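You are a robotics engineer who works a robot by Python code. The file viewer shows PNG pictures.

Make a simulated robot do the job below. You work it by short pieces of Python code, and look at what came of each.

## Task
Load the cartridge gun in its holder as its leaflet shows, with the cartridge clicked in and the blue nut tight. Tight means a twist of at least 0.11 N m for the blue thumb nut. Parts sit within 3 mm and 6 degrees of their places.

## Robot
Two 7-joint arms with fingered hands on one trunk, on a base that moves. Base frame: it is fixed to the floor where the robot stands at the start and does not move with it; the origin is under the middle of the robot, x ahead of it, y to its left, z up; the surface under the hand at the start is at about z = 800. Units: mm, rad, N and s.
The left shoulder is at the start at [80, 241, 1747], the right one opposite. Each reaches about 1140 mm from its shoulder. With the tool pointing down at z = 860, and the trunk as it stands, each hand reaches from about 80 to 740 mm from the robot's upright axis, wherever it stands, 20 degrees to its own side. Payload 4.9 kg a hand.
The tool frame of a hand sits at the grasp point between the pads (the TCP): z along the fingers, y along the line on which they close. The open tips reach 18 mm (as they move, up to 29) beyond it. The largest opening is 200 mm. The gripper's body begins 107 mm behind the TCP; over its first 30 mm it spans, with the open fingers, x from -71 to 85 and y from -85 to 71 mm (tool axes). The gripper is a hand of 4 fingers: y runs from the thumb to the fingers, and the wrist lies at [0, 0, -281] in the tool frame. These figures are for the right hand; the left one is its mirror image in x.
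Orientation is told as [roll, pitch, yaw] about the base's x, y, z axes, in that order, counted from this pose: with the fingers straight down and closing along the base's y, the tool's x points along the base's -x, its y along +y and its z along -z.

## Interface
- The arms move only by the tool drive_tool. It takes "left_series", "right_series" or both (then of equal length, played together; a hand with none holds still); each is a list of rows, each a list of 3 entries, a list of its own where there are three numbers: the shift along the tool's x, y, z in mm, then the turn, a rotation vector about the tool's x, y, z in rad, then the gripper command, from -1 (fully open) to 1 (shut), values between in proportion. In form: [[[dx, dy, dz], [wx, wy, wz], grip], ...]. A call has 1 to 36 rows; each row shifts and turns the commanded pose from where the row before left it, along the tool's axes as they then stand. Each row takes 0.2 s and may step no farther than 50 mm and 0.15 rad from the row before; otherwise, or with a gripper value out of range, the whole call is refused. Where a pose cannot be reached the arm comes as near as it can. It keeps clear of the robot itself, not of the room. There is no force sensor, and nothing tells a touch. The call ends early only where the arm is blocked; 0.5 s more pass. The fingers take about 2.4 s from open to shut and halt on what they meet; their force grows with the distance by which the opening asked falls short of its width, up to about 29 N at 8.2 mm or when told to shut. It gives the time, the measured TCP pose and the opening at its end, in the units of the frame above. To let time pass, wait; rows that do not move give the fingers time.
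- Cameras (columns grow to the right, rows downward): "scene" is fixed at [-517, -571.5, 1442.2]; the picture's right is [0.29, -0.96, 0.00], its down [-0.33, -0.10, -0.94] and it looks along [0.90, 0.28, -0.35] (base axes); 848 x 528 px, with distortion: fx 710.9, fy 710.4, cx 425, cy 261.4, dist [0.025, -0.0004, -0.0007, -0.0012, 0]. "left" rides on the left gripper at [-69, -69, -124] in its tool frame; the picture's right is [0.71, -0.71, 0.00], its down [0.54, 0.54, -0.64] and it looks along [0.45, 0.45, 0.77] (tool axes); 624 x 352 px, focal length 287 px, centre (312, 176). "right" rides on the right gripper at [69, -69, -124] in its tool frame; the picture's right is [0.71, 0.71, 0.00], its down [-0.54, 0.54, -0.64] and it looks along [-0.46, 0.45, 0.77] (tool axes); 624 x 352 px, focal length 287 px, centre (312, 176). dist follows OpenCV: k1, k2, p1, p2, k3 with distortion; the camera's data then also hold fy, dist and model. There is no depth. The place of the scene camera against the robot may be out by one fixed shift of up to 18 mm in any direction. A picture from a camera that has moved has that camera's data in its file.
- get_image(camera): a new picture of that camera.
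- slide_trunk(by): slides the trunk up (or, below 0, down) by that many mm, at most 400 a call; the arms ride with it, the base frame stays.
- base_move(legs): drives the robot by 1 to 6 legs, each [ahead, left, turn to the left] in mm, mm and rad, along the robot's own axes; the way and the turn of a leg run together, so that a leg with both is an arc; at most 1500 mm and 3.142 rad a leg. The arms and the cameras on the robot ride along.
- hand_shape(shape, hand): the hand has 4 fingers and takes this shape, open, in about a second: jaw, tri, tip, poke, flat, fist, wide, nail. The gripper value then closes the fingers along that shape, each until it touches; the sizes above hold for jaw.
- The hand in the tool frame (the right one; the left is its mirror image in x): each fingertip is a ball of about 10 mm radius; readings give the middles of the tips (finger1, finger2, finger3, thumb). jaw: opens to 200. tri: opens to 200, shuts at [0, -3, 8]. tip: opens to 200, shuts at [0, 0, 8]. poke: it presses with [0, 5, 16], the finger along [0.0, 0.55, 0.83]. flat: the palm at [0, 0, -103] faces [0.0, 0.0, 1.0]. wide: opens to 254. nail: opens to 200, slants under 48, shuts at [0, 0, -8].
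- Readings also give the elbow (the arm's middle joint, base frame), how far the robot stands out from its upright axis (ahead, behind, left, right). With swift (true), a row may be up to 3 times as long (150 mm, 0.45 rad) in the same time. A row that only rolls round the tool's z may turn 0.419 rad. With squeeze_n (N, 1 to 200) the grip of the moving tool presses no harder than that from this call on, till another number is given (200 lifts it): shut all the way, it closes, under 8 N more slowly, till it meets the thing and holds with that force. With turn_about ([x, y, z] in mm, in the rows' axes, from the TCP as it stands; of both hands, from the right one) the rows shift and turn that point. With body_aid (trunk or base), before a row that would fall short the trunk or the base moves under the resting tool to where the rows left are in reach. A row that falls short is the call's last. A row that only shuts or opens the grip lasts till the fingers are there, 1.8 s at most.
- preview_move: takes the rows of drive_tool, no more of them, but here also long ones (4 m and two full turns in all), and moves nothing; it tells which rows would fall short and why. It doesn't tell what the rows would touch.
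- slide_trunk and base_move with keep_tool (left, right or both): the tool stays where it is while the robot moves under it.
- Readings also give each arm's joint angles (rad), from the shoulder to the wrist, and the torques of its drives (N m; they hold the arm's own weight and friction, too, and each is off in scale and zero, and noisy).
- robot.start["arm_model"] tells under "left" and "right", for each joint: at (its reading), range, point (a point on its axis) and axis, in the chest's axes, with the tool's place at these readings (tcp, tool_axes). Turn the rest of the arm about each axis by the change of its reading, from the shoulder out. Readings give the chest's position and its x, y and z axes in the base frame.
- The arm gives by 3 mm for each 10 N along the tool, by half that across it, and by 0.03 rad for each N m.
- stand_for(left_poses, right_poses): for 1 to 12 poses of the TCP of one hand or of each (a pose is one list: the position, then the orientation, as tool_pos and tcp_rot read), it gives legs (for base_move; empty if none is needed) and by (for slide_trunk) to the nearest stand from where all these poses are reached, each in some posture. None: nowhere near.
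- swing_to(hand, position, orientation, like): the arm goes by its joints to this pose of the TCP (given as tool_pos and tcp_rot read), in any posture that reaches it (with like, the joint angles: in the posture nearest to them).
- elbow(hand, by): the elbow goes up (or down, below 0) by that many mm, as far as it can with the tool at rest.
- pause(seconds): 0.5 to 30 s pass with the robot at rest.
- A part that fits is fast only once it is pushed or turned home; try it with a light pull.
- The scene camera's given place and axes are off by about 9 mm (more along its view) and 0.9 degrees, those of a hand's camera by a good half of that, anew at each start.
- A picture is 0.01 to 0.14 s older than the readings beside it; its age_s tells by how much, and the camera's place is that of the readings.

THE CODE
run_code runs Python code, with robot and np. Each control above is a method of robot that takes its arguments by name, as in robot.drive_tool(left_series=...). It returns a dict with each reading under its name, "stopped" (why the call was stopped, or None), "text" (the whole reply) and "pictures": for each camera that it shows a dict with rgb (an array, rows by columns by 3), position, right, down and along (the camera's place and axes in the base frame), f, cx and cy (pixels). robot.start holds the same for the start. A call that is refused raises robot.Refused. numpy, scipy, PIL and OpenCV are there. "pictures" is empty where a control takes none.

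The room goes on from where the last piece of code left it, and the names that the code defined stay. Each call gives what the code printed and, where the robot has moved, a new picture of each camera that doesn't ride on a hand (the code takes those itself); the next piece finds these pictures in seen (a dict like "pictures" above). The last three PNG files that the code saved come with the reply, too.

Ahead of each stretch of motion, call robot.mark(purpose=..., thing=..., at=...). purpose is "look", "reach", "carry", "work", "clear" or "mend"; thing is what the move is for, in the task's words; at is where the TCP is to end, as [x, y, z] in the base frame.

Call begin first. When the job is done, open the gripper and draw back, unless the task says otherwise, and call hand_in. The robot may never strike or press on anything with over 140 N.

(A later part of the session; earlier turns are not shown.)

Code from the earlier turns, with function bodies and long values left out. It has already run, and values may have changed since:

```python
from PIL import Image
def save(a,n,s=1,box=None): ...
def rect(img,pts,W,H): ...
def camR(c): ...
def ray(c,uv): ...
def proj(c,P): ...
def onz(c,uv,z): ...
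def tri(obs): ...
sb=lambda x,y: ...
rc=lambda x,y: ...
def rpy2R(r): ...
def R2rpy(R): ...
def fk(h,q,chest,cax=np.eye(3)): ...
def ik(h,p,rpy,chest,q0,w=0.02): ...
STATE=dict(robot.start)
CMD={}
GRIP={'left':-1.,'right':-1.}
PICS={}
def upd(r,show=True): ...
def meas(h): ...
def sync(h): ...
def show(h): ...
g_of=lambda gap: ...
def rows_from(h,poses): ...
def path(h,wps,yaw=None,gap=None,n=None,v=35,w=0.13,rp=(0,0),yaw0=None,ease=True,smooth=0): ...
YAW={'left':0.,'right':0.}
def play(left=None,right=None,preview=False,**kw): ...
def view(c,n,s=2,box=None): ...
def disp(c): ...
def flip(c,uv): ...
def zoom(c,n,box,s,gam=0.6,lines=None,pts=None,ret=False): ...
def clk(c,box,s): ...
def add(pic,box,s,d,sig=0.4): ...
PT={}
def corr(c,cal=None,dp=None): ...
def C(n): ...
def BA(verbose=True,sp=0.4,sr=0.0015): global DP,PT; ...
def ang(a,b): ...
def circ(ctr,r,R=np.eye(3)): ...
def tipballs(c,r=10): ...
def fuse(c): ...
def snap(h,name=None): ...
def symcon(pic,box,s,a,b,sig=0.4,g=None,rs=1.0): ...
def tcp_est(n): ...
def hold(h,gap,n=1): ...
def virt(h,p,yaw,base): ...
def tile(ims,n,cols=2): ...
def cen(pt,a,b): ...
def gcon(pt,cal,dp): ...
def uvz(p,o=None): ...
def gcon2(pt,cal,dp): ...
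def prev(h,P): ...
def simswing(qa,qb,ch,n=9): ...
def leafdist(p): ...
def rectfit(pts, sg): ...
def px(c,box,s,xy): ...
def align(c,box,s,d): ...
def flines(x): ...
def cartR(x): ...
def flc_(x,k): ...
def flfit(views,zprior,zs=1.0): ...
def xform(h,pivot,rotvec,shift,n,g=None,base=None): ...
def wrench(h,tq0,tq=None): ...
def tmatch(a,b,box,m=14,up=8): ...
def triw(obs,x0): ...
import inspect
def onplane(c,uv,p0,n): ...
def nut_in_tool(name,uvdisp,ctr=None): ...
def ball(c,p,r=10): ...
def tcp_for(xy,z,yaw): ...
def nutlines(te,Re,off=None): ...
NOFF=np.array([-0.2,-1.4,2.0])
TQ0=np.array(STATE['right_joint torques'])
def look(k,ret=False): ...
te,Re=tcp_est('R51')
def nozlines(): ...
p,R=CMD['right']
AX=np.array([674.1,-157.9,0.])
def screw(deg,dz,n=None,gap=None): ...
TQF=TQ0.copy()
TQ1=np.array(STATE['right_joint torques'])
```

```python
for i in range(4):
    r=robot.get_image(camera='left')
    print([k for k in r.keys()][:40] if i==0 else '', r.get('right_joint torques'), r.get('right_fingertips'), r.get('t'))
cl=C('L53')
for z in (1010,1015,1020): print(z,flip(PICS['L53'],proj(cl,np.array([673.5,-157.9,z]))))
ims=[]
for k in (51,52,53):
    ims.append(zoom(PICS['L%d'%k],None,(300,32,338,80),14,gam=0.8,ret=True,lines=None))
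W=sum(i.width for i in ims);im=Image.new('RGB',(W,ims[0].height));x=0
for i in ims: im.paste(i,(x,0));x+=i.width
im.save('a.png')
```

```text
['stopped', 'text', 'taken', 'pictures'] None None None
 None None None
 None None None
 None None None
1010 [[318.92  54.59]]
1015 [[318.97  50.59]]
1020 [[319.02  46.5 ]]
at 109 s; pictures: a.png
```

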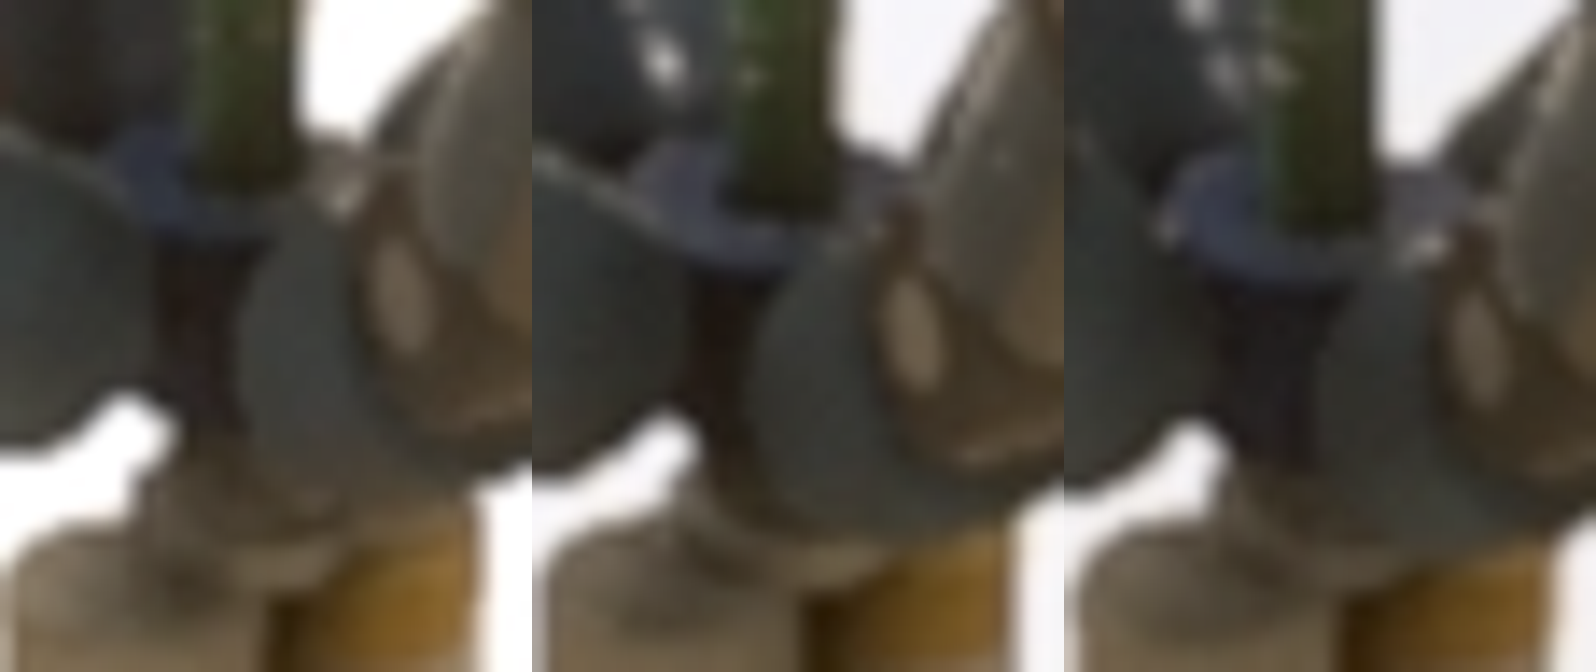

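```python
TQ1=np.array(STATE['right_joint torques'])
P=screw(70,-0.2)
r=play(right=P)
print(wrench('right',TQ1))
look(54)
print('left cart',tmatch(PICS['L51'],PICS['L54'],(298,85,338,110),4))
print('gun',tmatch(PICS['S51'],PICS['S54'],(338,305,385,330),4))
print(r['text'][-900:])
```

```text
right t 111.7 pos [671.8, -158.9, 1018.6] rot [0.001, 0.001, 1.045] gap 38.4 
  tips [[19.8, -0.1, 3.3], [-0.6, 19.1, 3.0], [-21.0, -0.2, 2.7], [0.4, -22.5, 4.8]] 
  q [-0.885, 1.431, 2.058, 1.616, -1.389, -1.094, 2.855] tq [0.3, 30.68, -12.25, 2.04, 0.14, 0.39, 0.07] elbow [387.9, 74.7, 1497.9] chest [5.6, 1.8, 1579.5]
  cmd [ 672.79 -157.37 1016.6 ] [0.0, 0.0, 1.0472]
[ 2.37 -1.14  1.01 -0.18  0.34 -0.  ]
te [ 671.93 -158.81 1018.23]
left cart (array([ 0.62, -0.25]), 0.99)
gun (array([ 0.  , -0.12]), 0.92)
3, 8.3], [0.6, -110.2, 7.4]]
left_joint angles: [0.459, 0.518, -0.988, 1.766, 0.478, -2.018, -1.445]
left_joint torques: [-1.84, 24.11, 6.4, 10.8, -0.24, -0.1, -0.15]
left_elbow: [312.4, 317.3, 1203.2]
right_tool_pos: [671.8, -158.9, 1018.6]
right_tcp_rot: [0.001, 0.001, 1.045]
right_finger_gap: 38.4
right_shape: jaw
right_fingertips: [[19.8, -0.1, 3.3], [-0.6, 19.1, 3.0], [-21.0, -0.2, 2.7], [0.4, -22.5, 4.8]]
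right_joint angles: [-0.885, 1.431, 2.058, 1.616, -1.389, -1.094, 2.855]
right_joint torques: [0.3, 30.68, -12.25, 2.04, 0.14, 0.39, 0.07]
right_elbow: [387.9, 74.7, 1497.9]
right joints allow a turn about the tool's z of: [0.175, -6.283]
trunk travel left (down, up): [-595.0, 245.0]
robot x, y, heading: [0.0, -1.0, -0.001]
stands out: [749.0, 300.0, 398.0, 349.0]
chest position: [5.6, 1.8, 1579.5]
chest axes: [[1.0, 0.0001, -0.0043], [-0.0001, 1.0, -0.001], [0.0043, 0.0011, 1.0]]
at 112 s; pictures: scene, a.png, b.png, c.png
```

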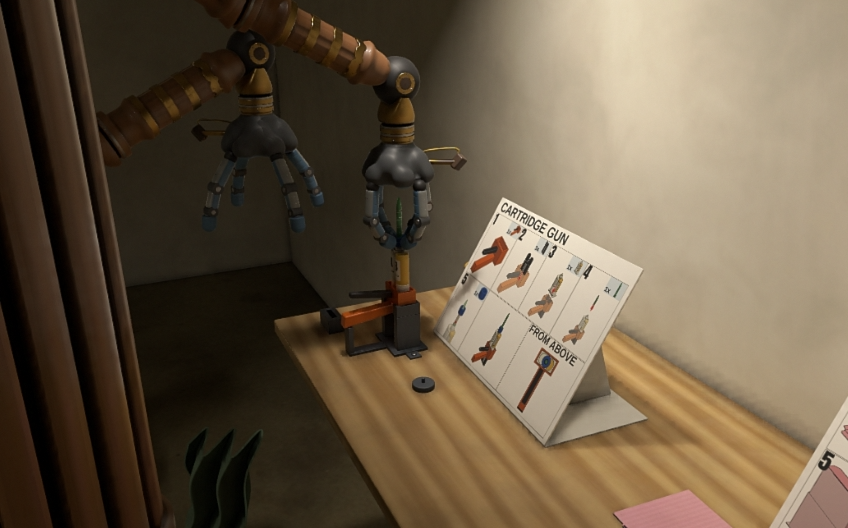

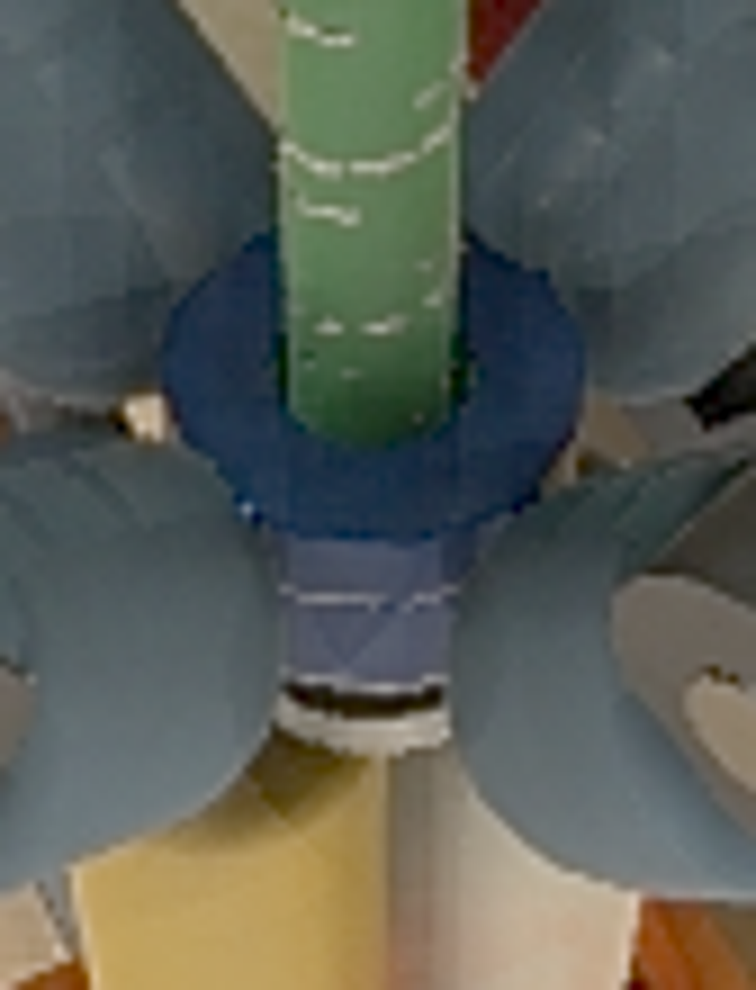

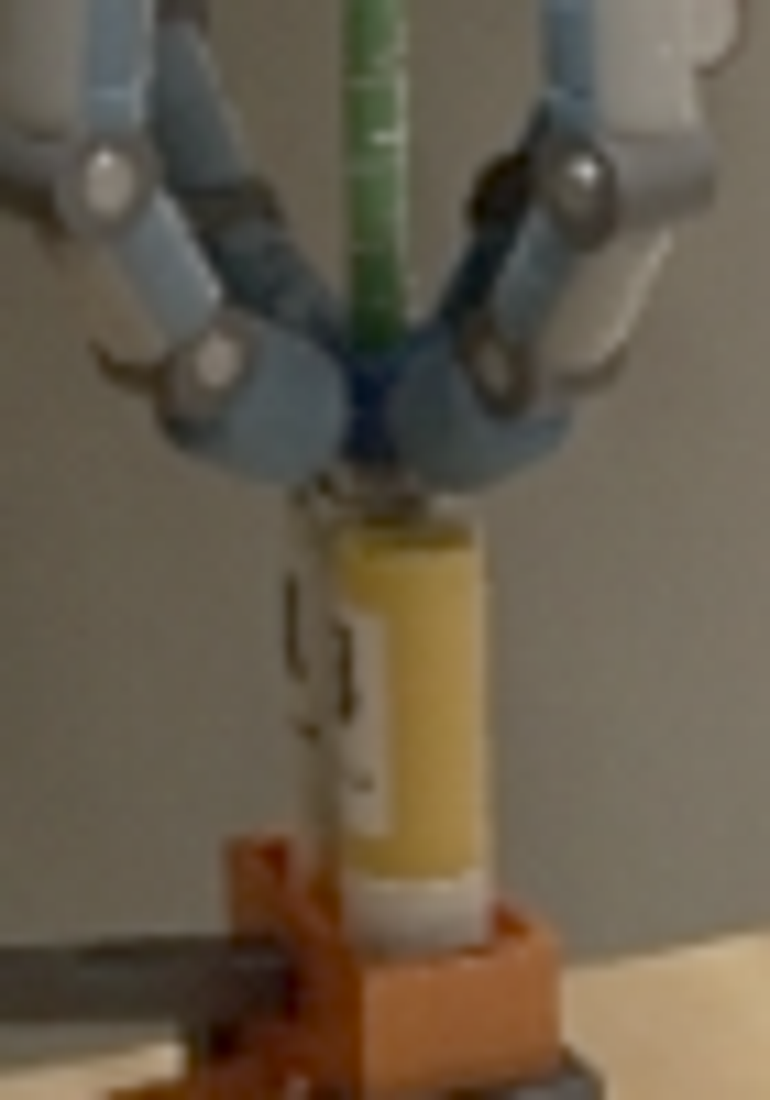

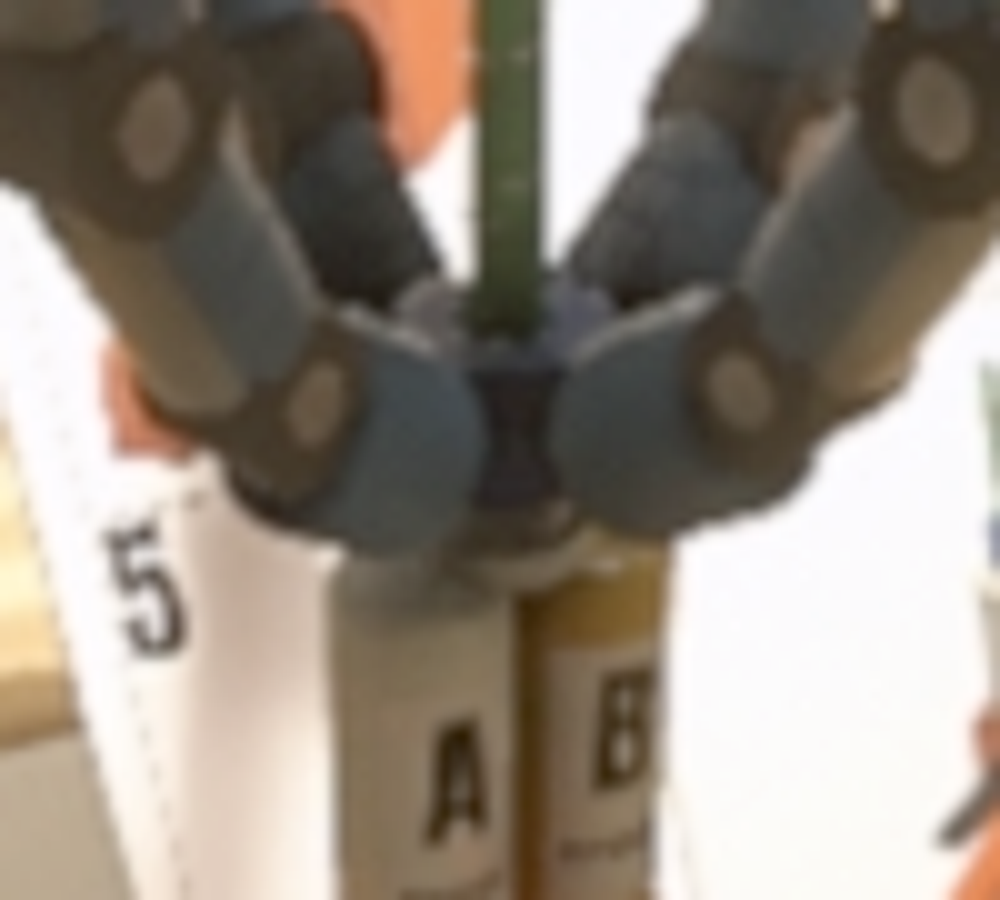

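```python
def rollposes(p,y0,deg,g,wmax=0.40,ramp=(0.14,0.27),g1=None):
    tot=abs(np.radians(deg));sg=np.sign(deg);r_=list(ramp)
    mid=tot-2*sum(r_);m=int(np.ceil(mid/wmax));steps=r_+[mid/m]*m+r_[::-1]
    out=[];y=np.radians(y0)
    for s_ in steps:
        y+=sg*s_;out.append((np.array(p,float),rpy2R([0,0,y]),g))
    return out
p,R=CMD['right'];pc=np.array([673.9,-157.6,1016.3])
P=[(p,R,g_of(46))]+rollposes(pc,YAW['right'],330,g_of(46))
print(len(P));r=play(right=P,preview=True)
if r['text'].startswith('every row'):
    r=play(right=P);TQF=np.array(STATE['right_joint torques']);look(55)
    print('left cart',tmatch(PICS['L51'],PICS['L55'],(298,85,338,110),4))
```

```text
18
every row is in reach
right fingertips at the last pose, as now bent (base frame): [[656.0, -167.0, 1013.0], [664.0, -141.0, 1014.0], [692.0, -147.0, 1014.0], [685.0, -177.0, 1012.0]]
right t 116.4 pos [673.3, -157.5, 1017.1] rot [0.003, 0.004, 0.527] gap 46.1 
  tips [[32.1, 0.5, 8.0], [-0.2, 32.9, 7.9], [-32.1, 0.1, 8.2], [-0.3, -33.6, 7.9]] 
  q [-1.007, 0.857, 1.48, 1.611, -0.857, -1.667, -2.632] tq [0.66, 27.0, -10.91, 9.45, -0.11, 0.04, 0.05] elbow [297.8, 23.9, 1288.1] chest [5.4, 1.4, 1579.3]
  cmd [ 673.9 -157.6 1016.3] [0.0, 0.0, 0.5236]
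te [ 672.71 -157.44 1016.71]
left cart (array([0.62, 0.12]), 0.99)
at 116 s; pictures: scene, a.png, b.png, c.png
```

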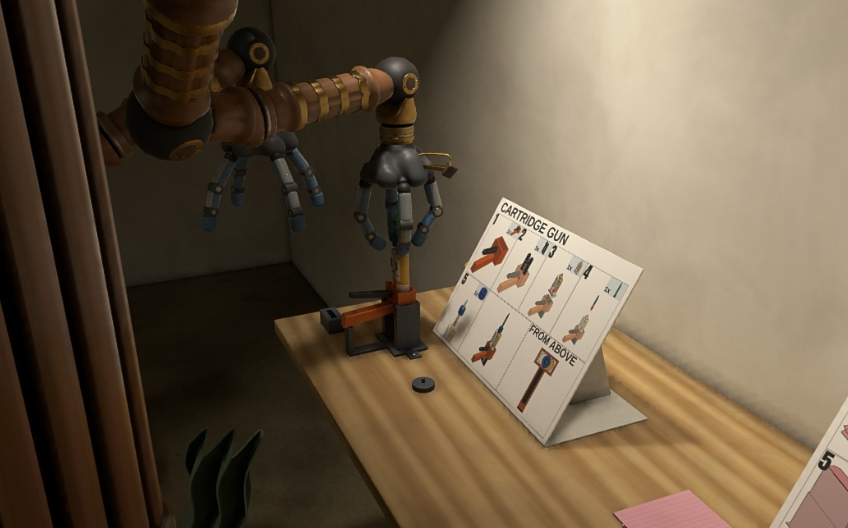

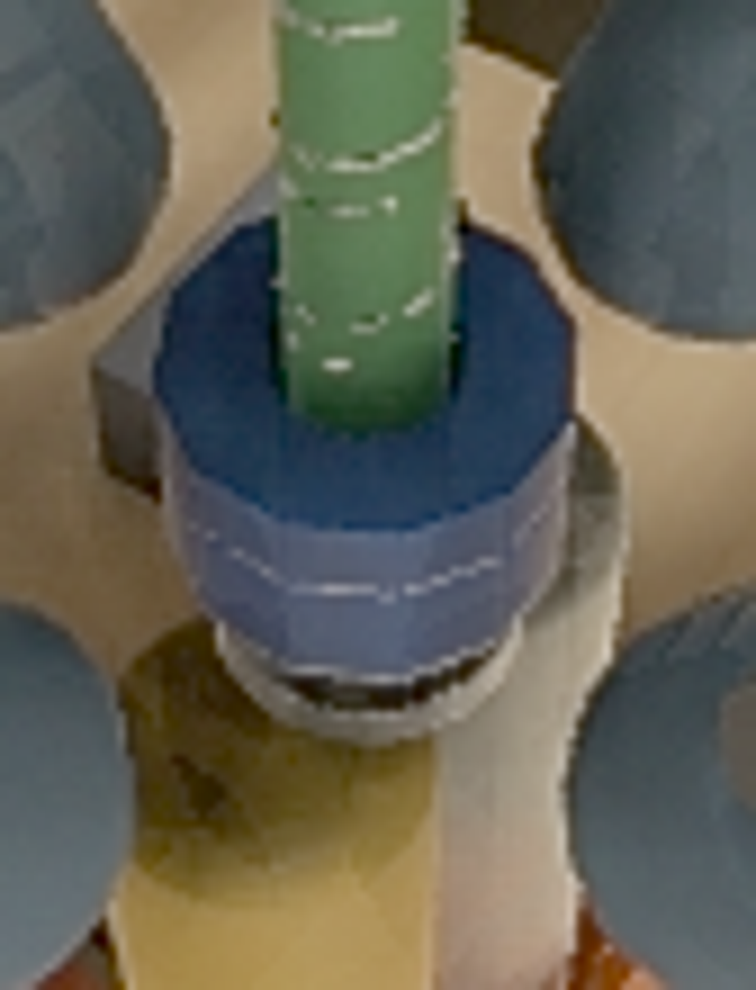

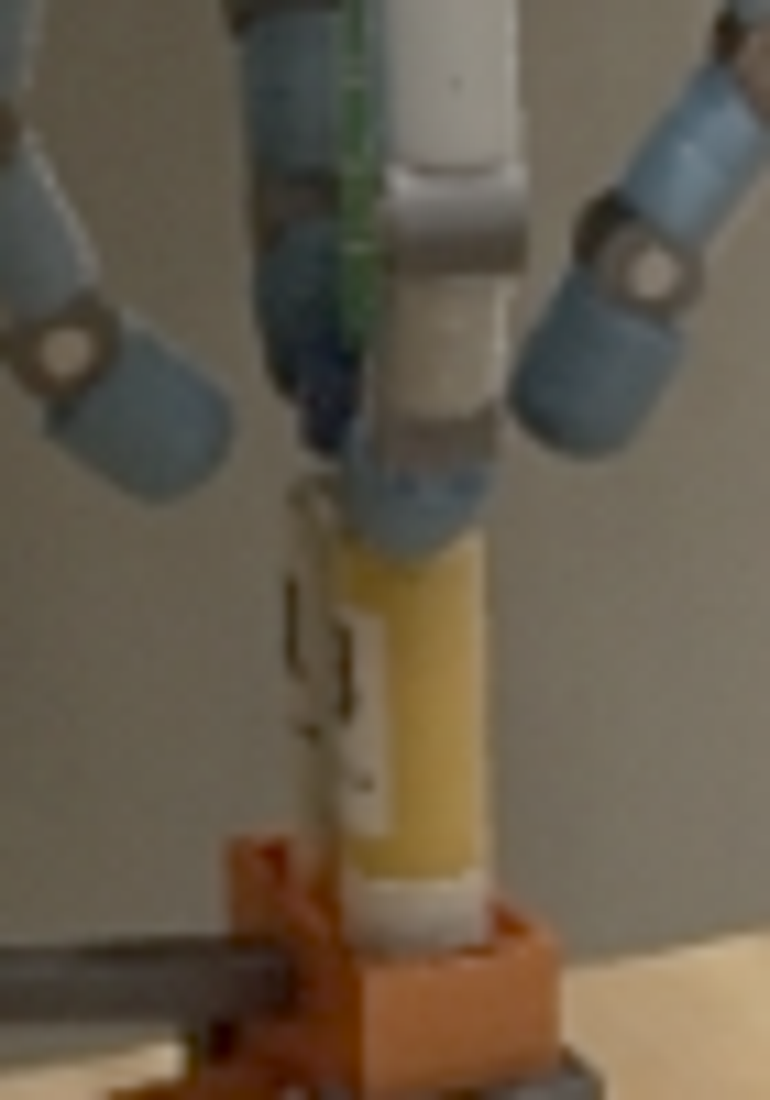

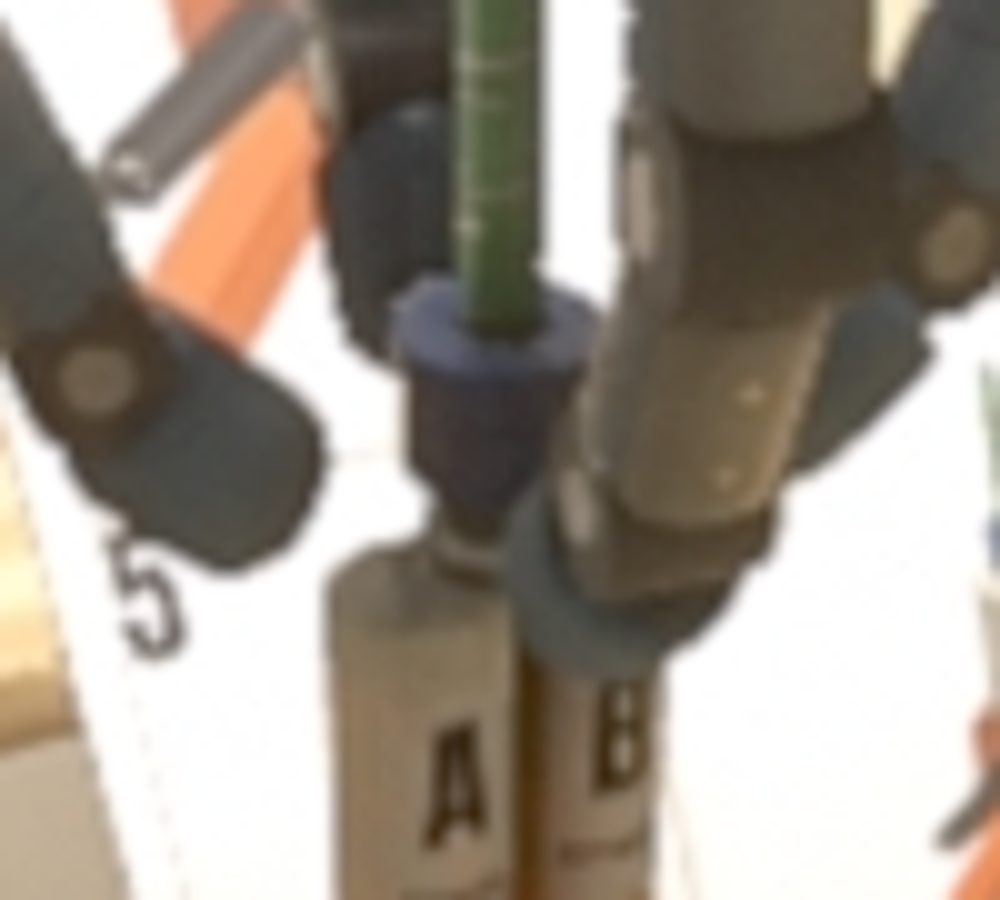

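```python
NOFF=np.array([0.,0.,0.]);AX=np.array([674.7,-157.8,0.])
p,R=CMD['right'];p2=np.array([AX[0],AX[1],1015.6]);p3=p2-[0,0,0.9]
P=[(p2,R,g_of(30)),(p2,R,1.0),(p3,R,1.0)]
sv=(CMD['right'],GRIP['right']);CMD['right']=(p3,R);GRIP['right']=1.0
P+=screw(110,-0.9);CMD['right'],GRIP['right']=sv
r=play(right=P,squeeze_n=8)
print(wrench('right',TQF))
look(56)
def chk(k):
    print('left cart',tmatch(PICS['L55'],PICS['L%d'%k],(298,88,338,110),4),'gun',tmatch(PICS['S55'],PICS['S%d'%k],(338,305,385,330),4),'left gun',tmatch(PICS['L55'],PICS['L%d'%k],(285,125,345,175),4))
chk(56)
```

```text
right t 120.8 pos [673.6, -157.0, 1014.6] rot [-0.002, 0.002, -1.399] gap 20.1 
  tips [[20.8, -0.1, 8.5], [0.4, 20.9, 7.9], [-20.0, -0.8, 8.7], [0.3, -19.9, 8.2]] 
  q [-0.99, 1.122, 1.752, 1.607, -1.108, -1.422, -0.867] tq [0.93, 29.29, -12.67, 5.83, 0.18, 0.29, 0.03] elbow [333.0, 71.2, 1377.2] chest [5.6, 2.4, 1576.2]
  cmd [ 674.7 -157.8 1013.8] [0.0, 0.0, -1.3963]
[14.72  1.63 -2.35 -0.37  3.75  0.01]
te [ 673.35 -157.67 1014.15]
left cart (array([-0.38,  0.12]), 0.99) gun (array([-0.5 , -0.38]), 0.94) left gun (array([-0.38,  0.38]), 0.94)
at 121 s; pictures: scene, a.png, b.png, c.png
```

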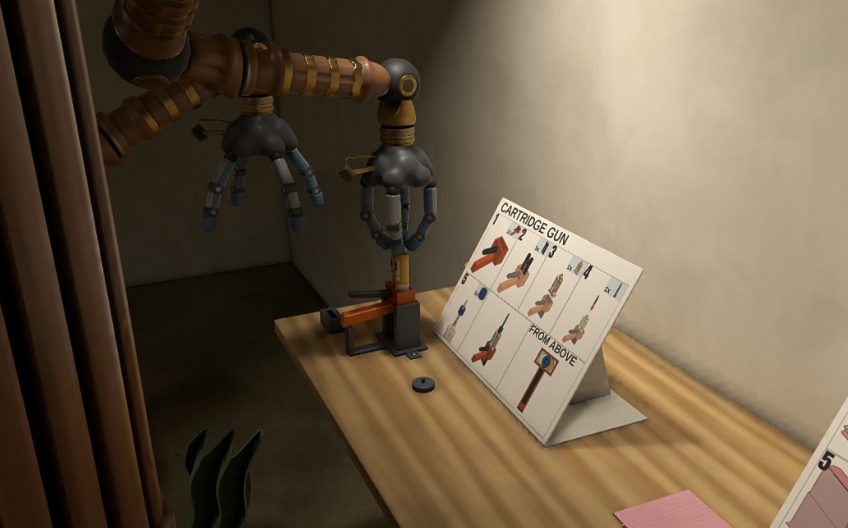

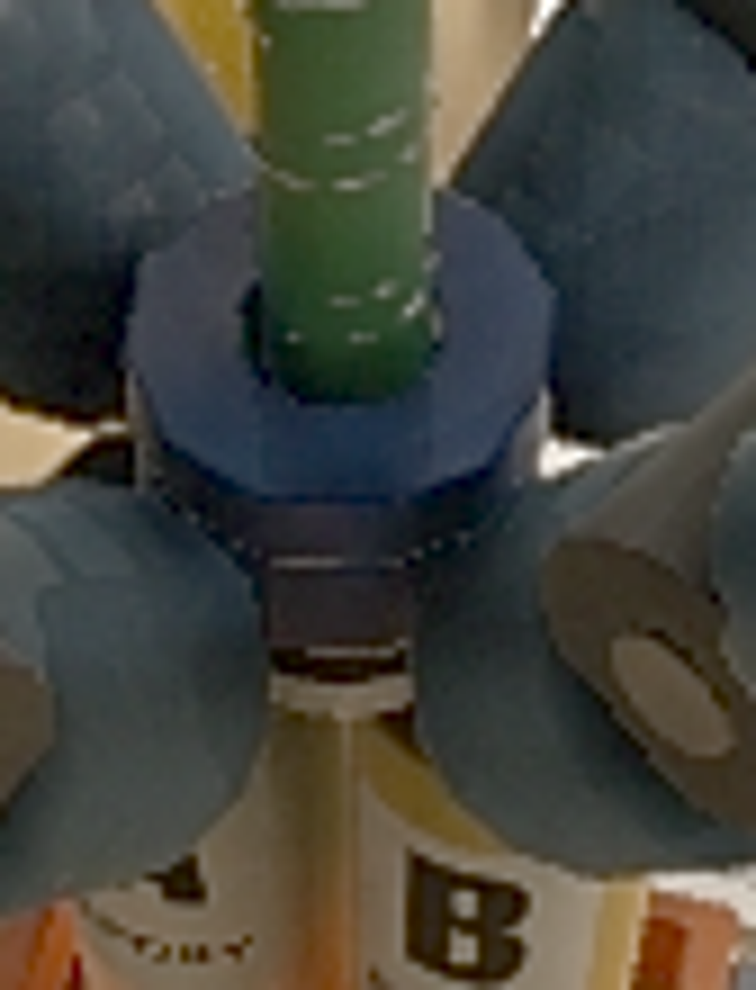

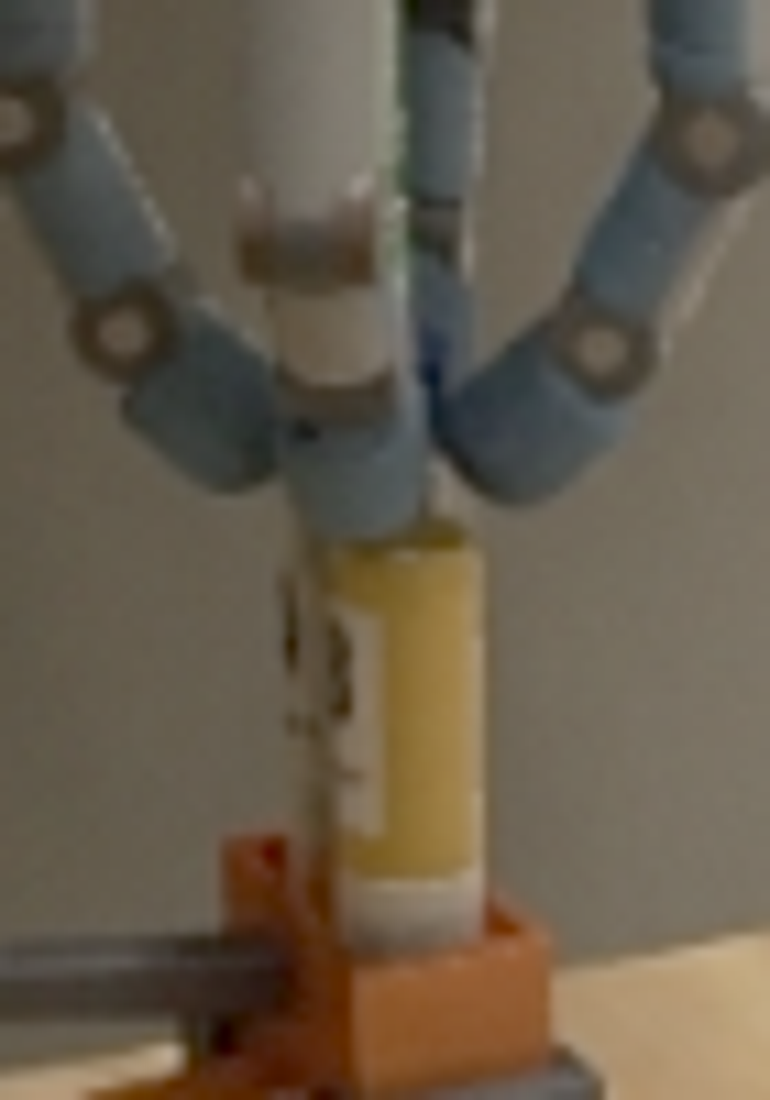

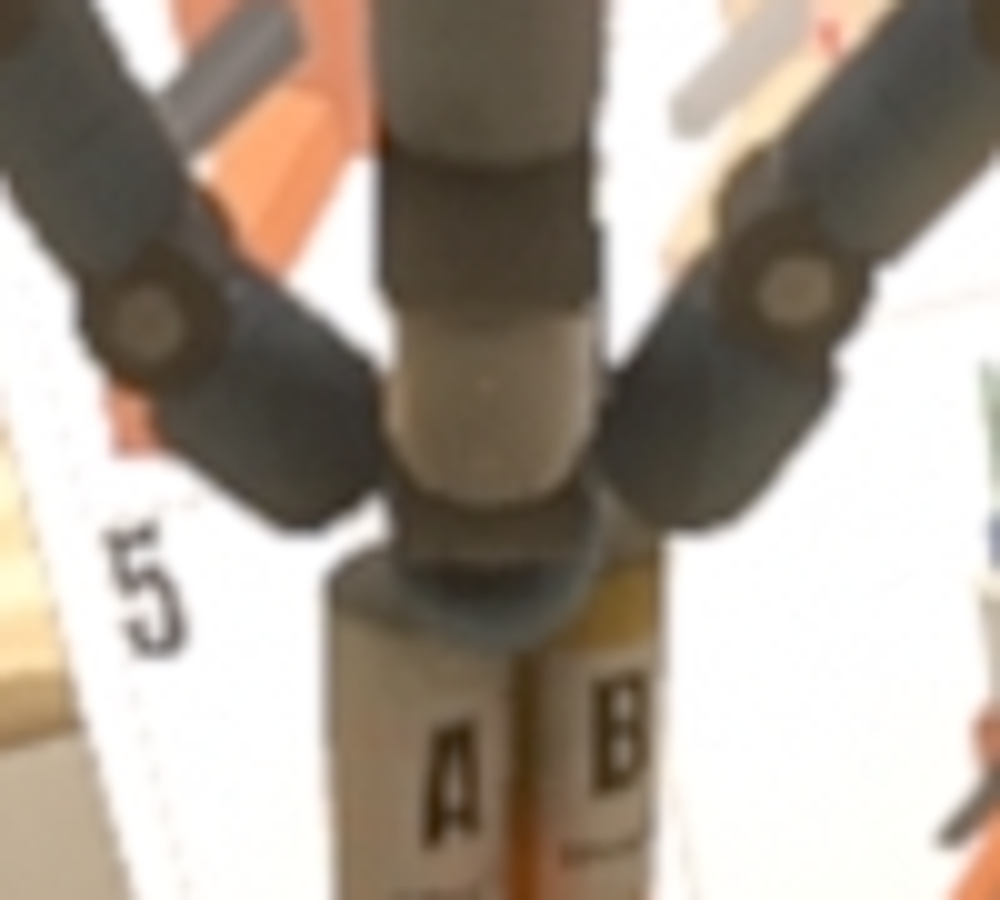

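```python
TQ1=np.array(STATE['right_joint torques'])
r=play(right=screw(115,-0.9))
print(wrench('right',TQF))
look(57);chk(57)
```

```text
right t 124.2 pos [674.3, -157.4, 1014.2] rot [-0.001, 0.003, 2.881] gap 20.0 
  tips [[20.8, -0.1, 8.5], [0.4, 20.9, 7.9], [-20.0, -0.8, 8.7], [0.3, -19.9, 8.2]] 
  q [-0.93, 1.319, 1.95, 1.606, -1.283, -1.21, 1.058] tq [-0.28, 30.28, -11.89, 3.48, 0.2, 0.3, 0.02] elbow [365.9, 81.9, 1449.8] chest [6.7, 1.0, 1579.5]
  cmd [ 674.7 -157.8 1012.9] [0.0, 0.0, 2.8798]
[17.66  4.55 -4.5  -1.14  4.53  0.01]
te [ 674.43 -157.04 1013.64]
left cart (array([-0.62,  0.12]), 0.99) gun (array([-0.5 , -0.38]), 0.92) left gun (array([-0.12,  0.75]), 0.94)
at 124 s; pictures: scene, a.png, b.png, c.png
```

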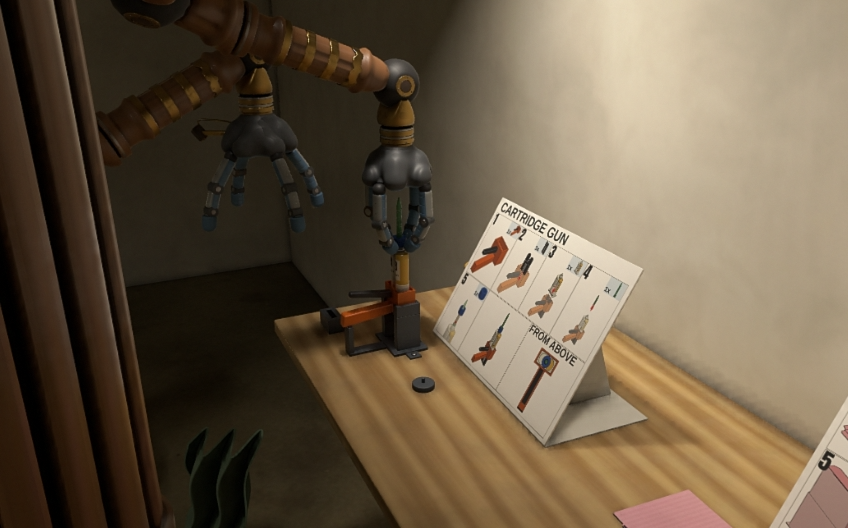

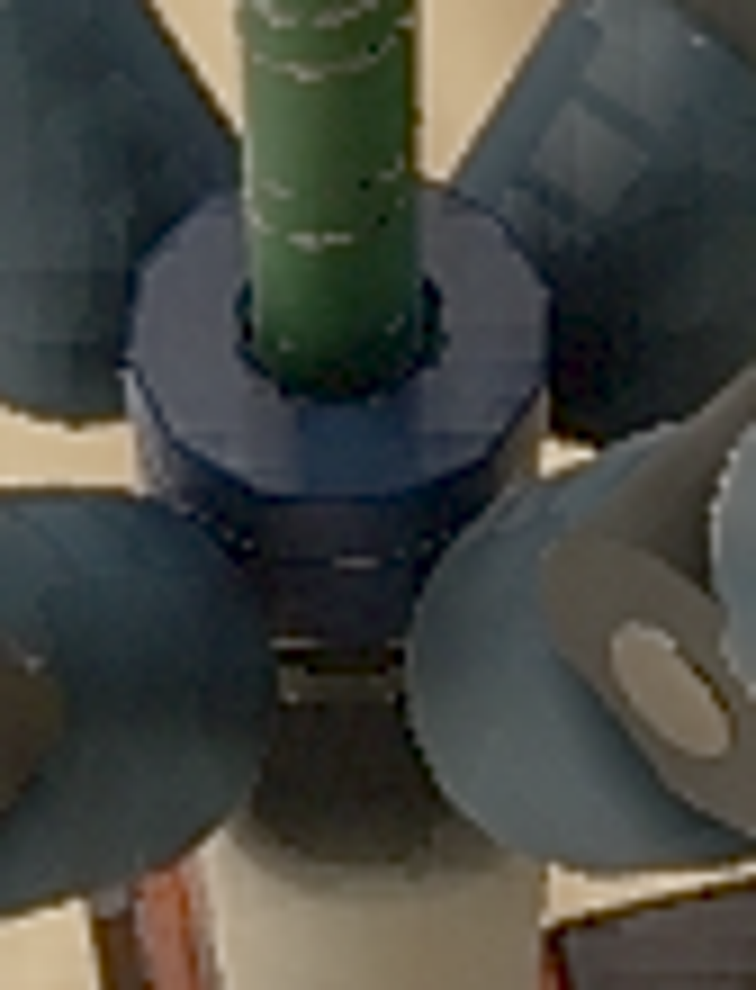

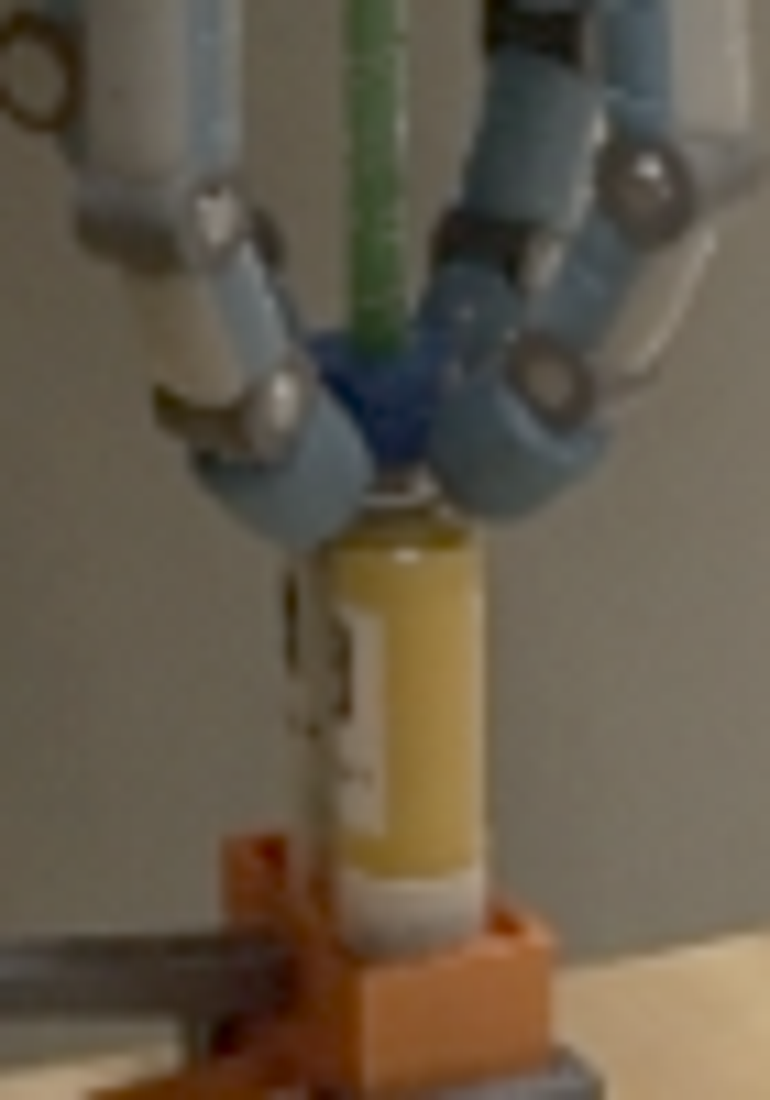

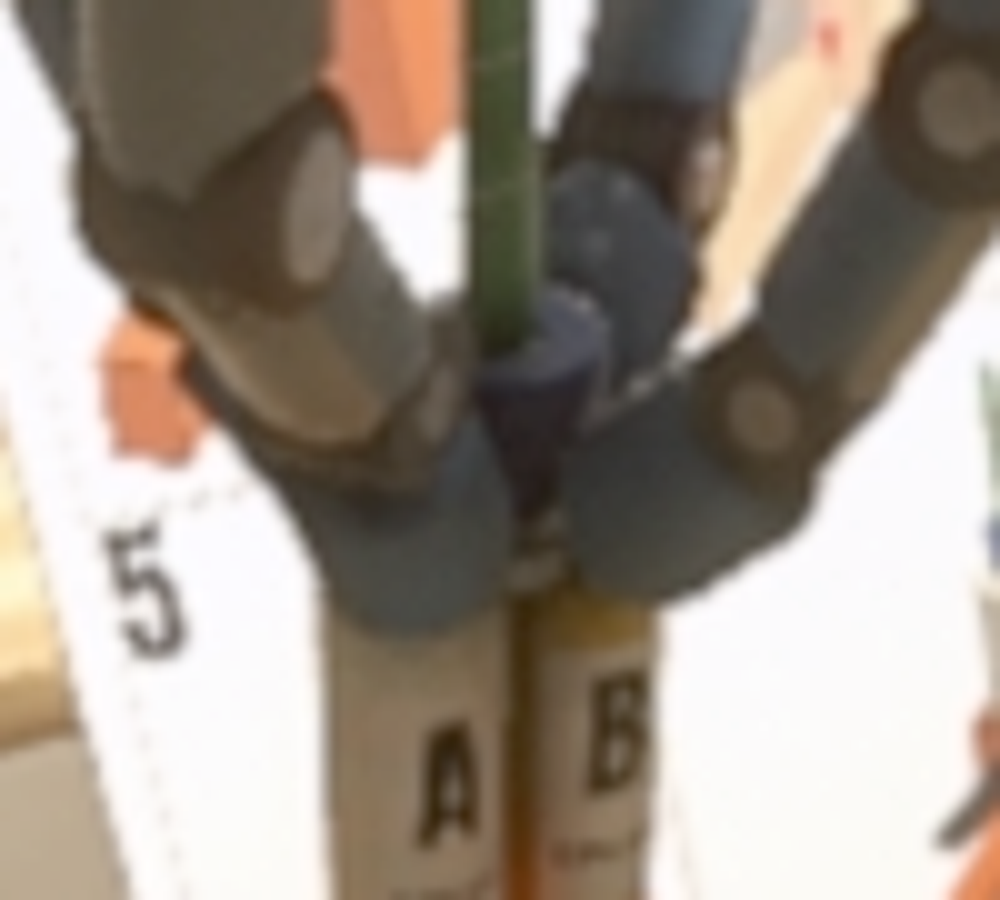

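```python
r=play(right=screw(105,-0.4))
print(wrench('right',TQF))
look(58);chk(58)
```

```text
right t 127.3 pos [675.6, -158.6, 1013.3] rot [0.002, -0.001, 1.046] gap 20.4 
  tips [[21.6, -0.3, 8.1], [0.4, 20.9, 7.9], [-20.0, -0.8, 8.7], [0.3, -19.9, 8.2]] 
  q [-0.876, 1.428, 2.066, 1.604, -1.388, -1.087, 2.855] tq [0.51, 30.45, -11.89, 3.28, -0.33, 0.22, 0.03] elbow [388.4, 72.9, 1493.2] chest [6.7, 1.4, 1578.1]
  cmd [ 674.7 -157.8 1012.5] [0.0, 0.0, 1.0472]
[19.57  3.84 -3.93 -1.27  5.54  0.01]
te [ 675.11 -158.83 1012.82]
left cart (array([-0.38,  0.  ]), 0.99) gun (array([-0.25, -0.38]), 0.92) left gun (array([-0.25,  0.38]), 0.96)
at 127 s; pictures: scene, a.png, b.png, c.png
```

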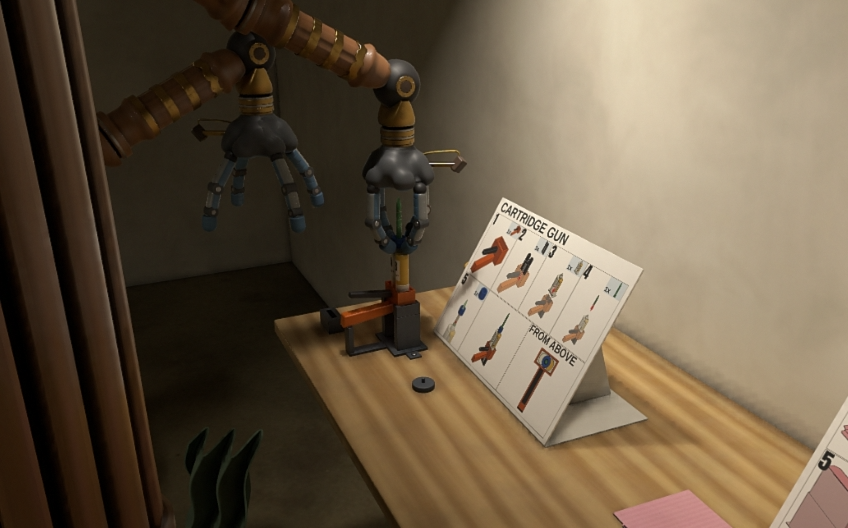

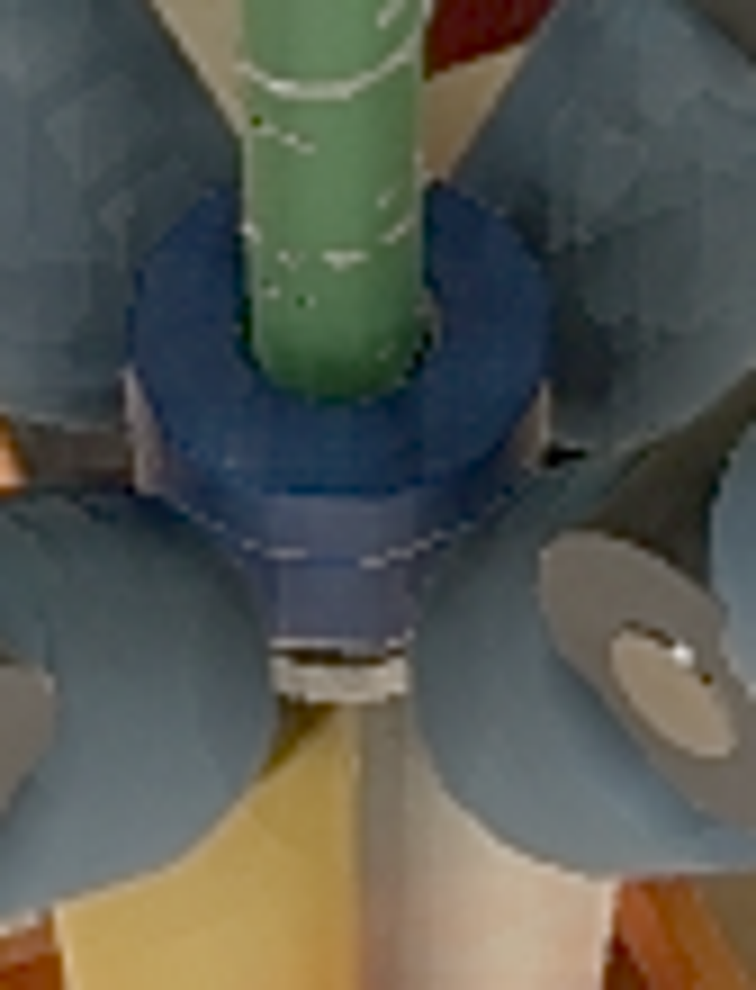

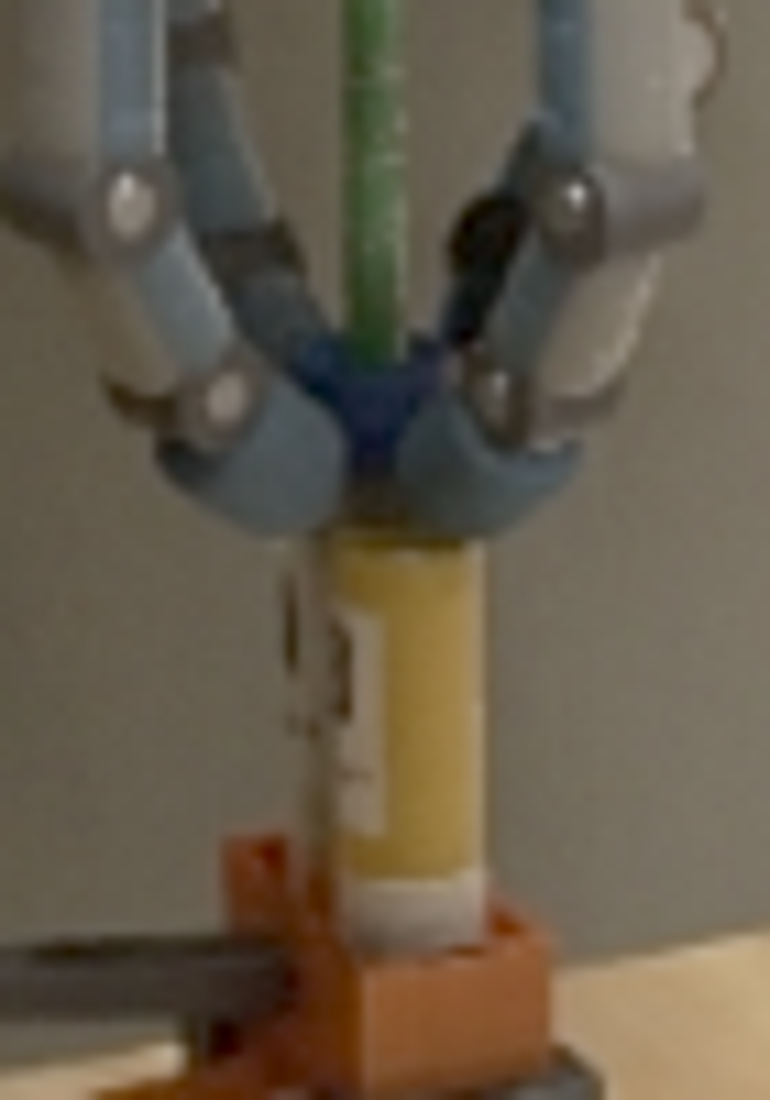

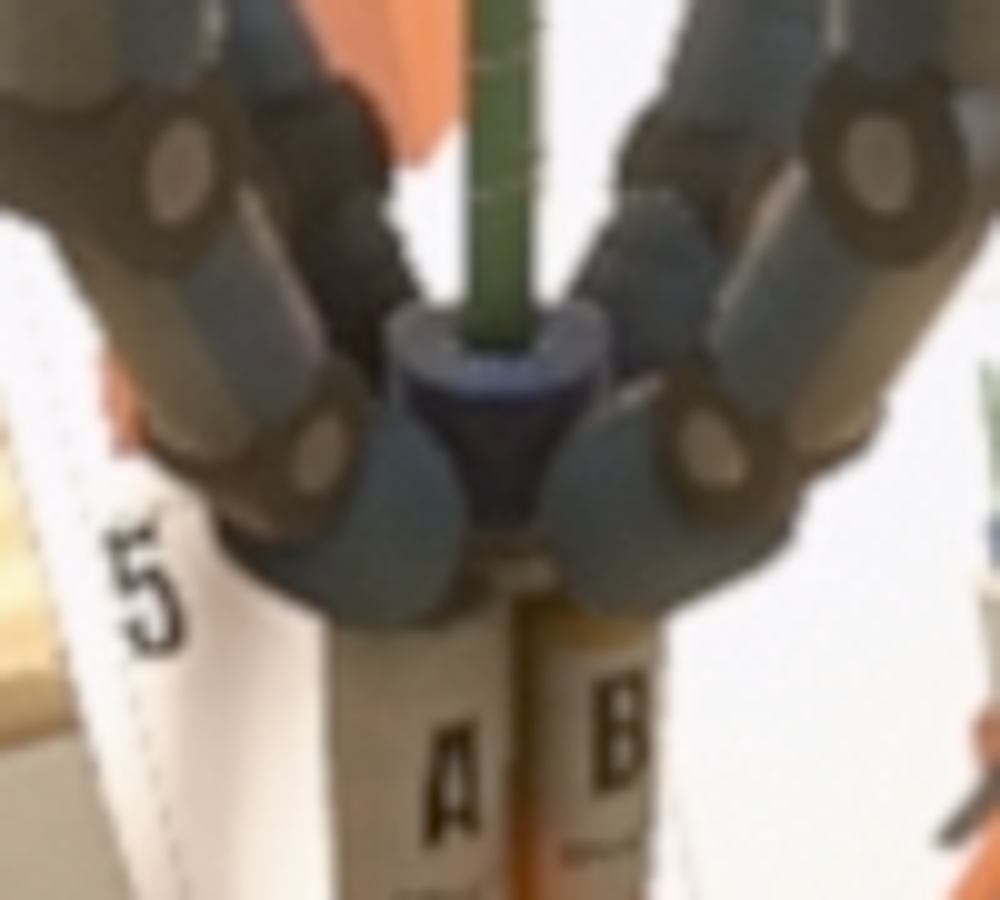

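```python
def restroke(z,deg,dz,back=330):
    p,R=CMD['right'];pc=np.array([AX[0],AX[1],z])
    P=[(p,R,g_of(44))]+rollposes(pc,YAW['right'],back,g_of(44))
    R1=P[-1][1];p3=pc-[0,0,0.8]
    P+=[(pc,R1,1.0),(p3,R1,1.0)]
    sv=(CMD['right'],GRIP['right'],YAW['right']);CMD['right']=(p3,R1);GRIP['right']=1.0;YAW['right']=sv[2]+back
    P+=screw(deg,dz);CMD['right'],GRIP['right'],YAW['right']=sv
    return P
P=restroke(1014.0,110,-0.8);print(len(P))
r=play(right=P,squeeze_n=8)
print(wrench('right',TQF),YAW)
look(59);chk(59)
```

```text
34
right t 136.7 pos [675.5, -158.2, 1013.0] rot [0.003, 0.004, -1.395] gap 20.7 
  tips [[21.6, -0.3, 8.1], [0.4, 20.9, 7.9], [-20.2, 0.7, 8.1], [0.1, -18.2, 8.0]] 
  q [-0.988, 1.134, 1.766, 1.607, -1.115, -1.408, -0.876] tq [0.41, 28.86, -12.93, 5.2, 0.25, 0.22, 0.04] elbow [335.2, 72.4, 1377.9] chest [6.2, 2.2, 1575.3]
  cmd [ 674.7 -157.8 1012.4] [0.0, 0.0, -1.3963]
[15.5   2.48 -3.3  -0.54  3.97  0.01] {'left': np.float64(-211.99999999999997), 'right': np.float64(-80.0)}
te [ 675.21 -157.97 1012.94]
left cart (array([-0.62,  0.12]), 0.99) gun (array([-0.38, -0.38]), 0.94) left gun (array([-0.25,  0.38]), 0.94)
at 137 s; pictures: scene, a.png, b.png, c.png
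```

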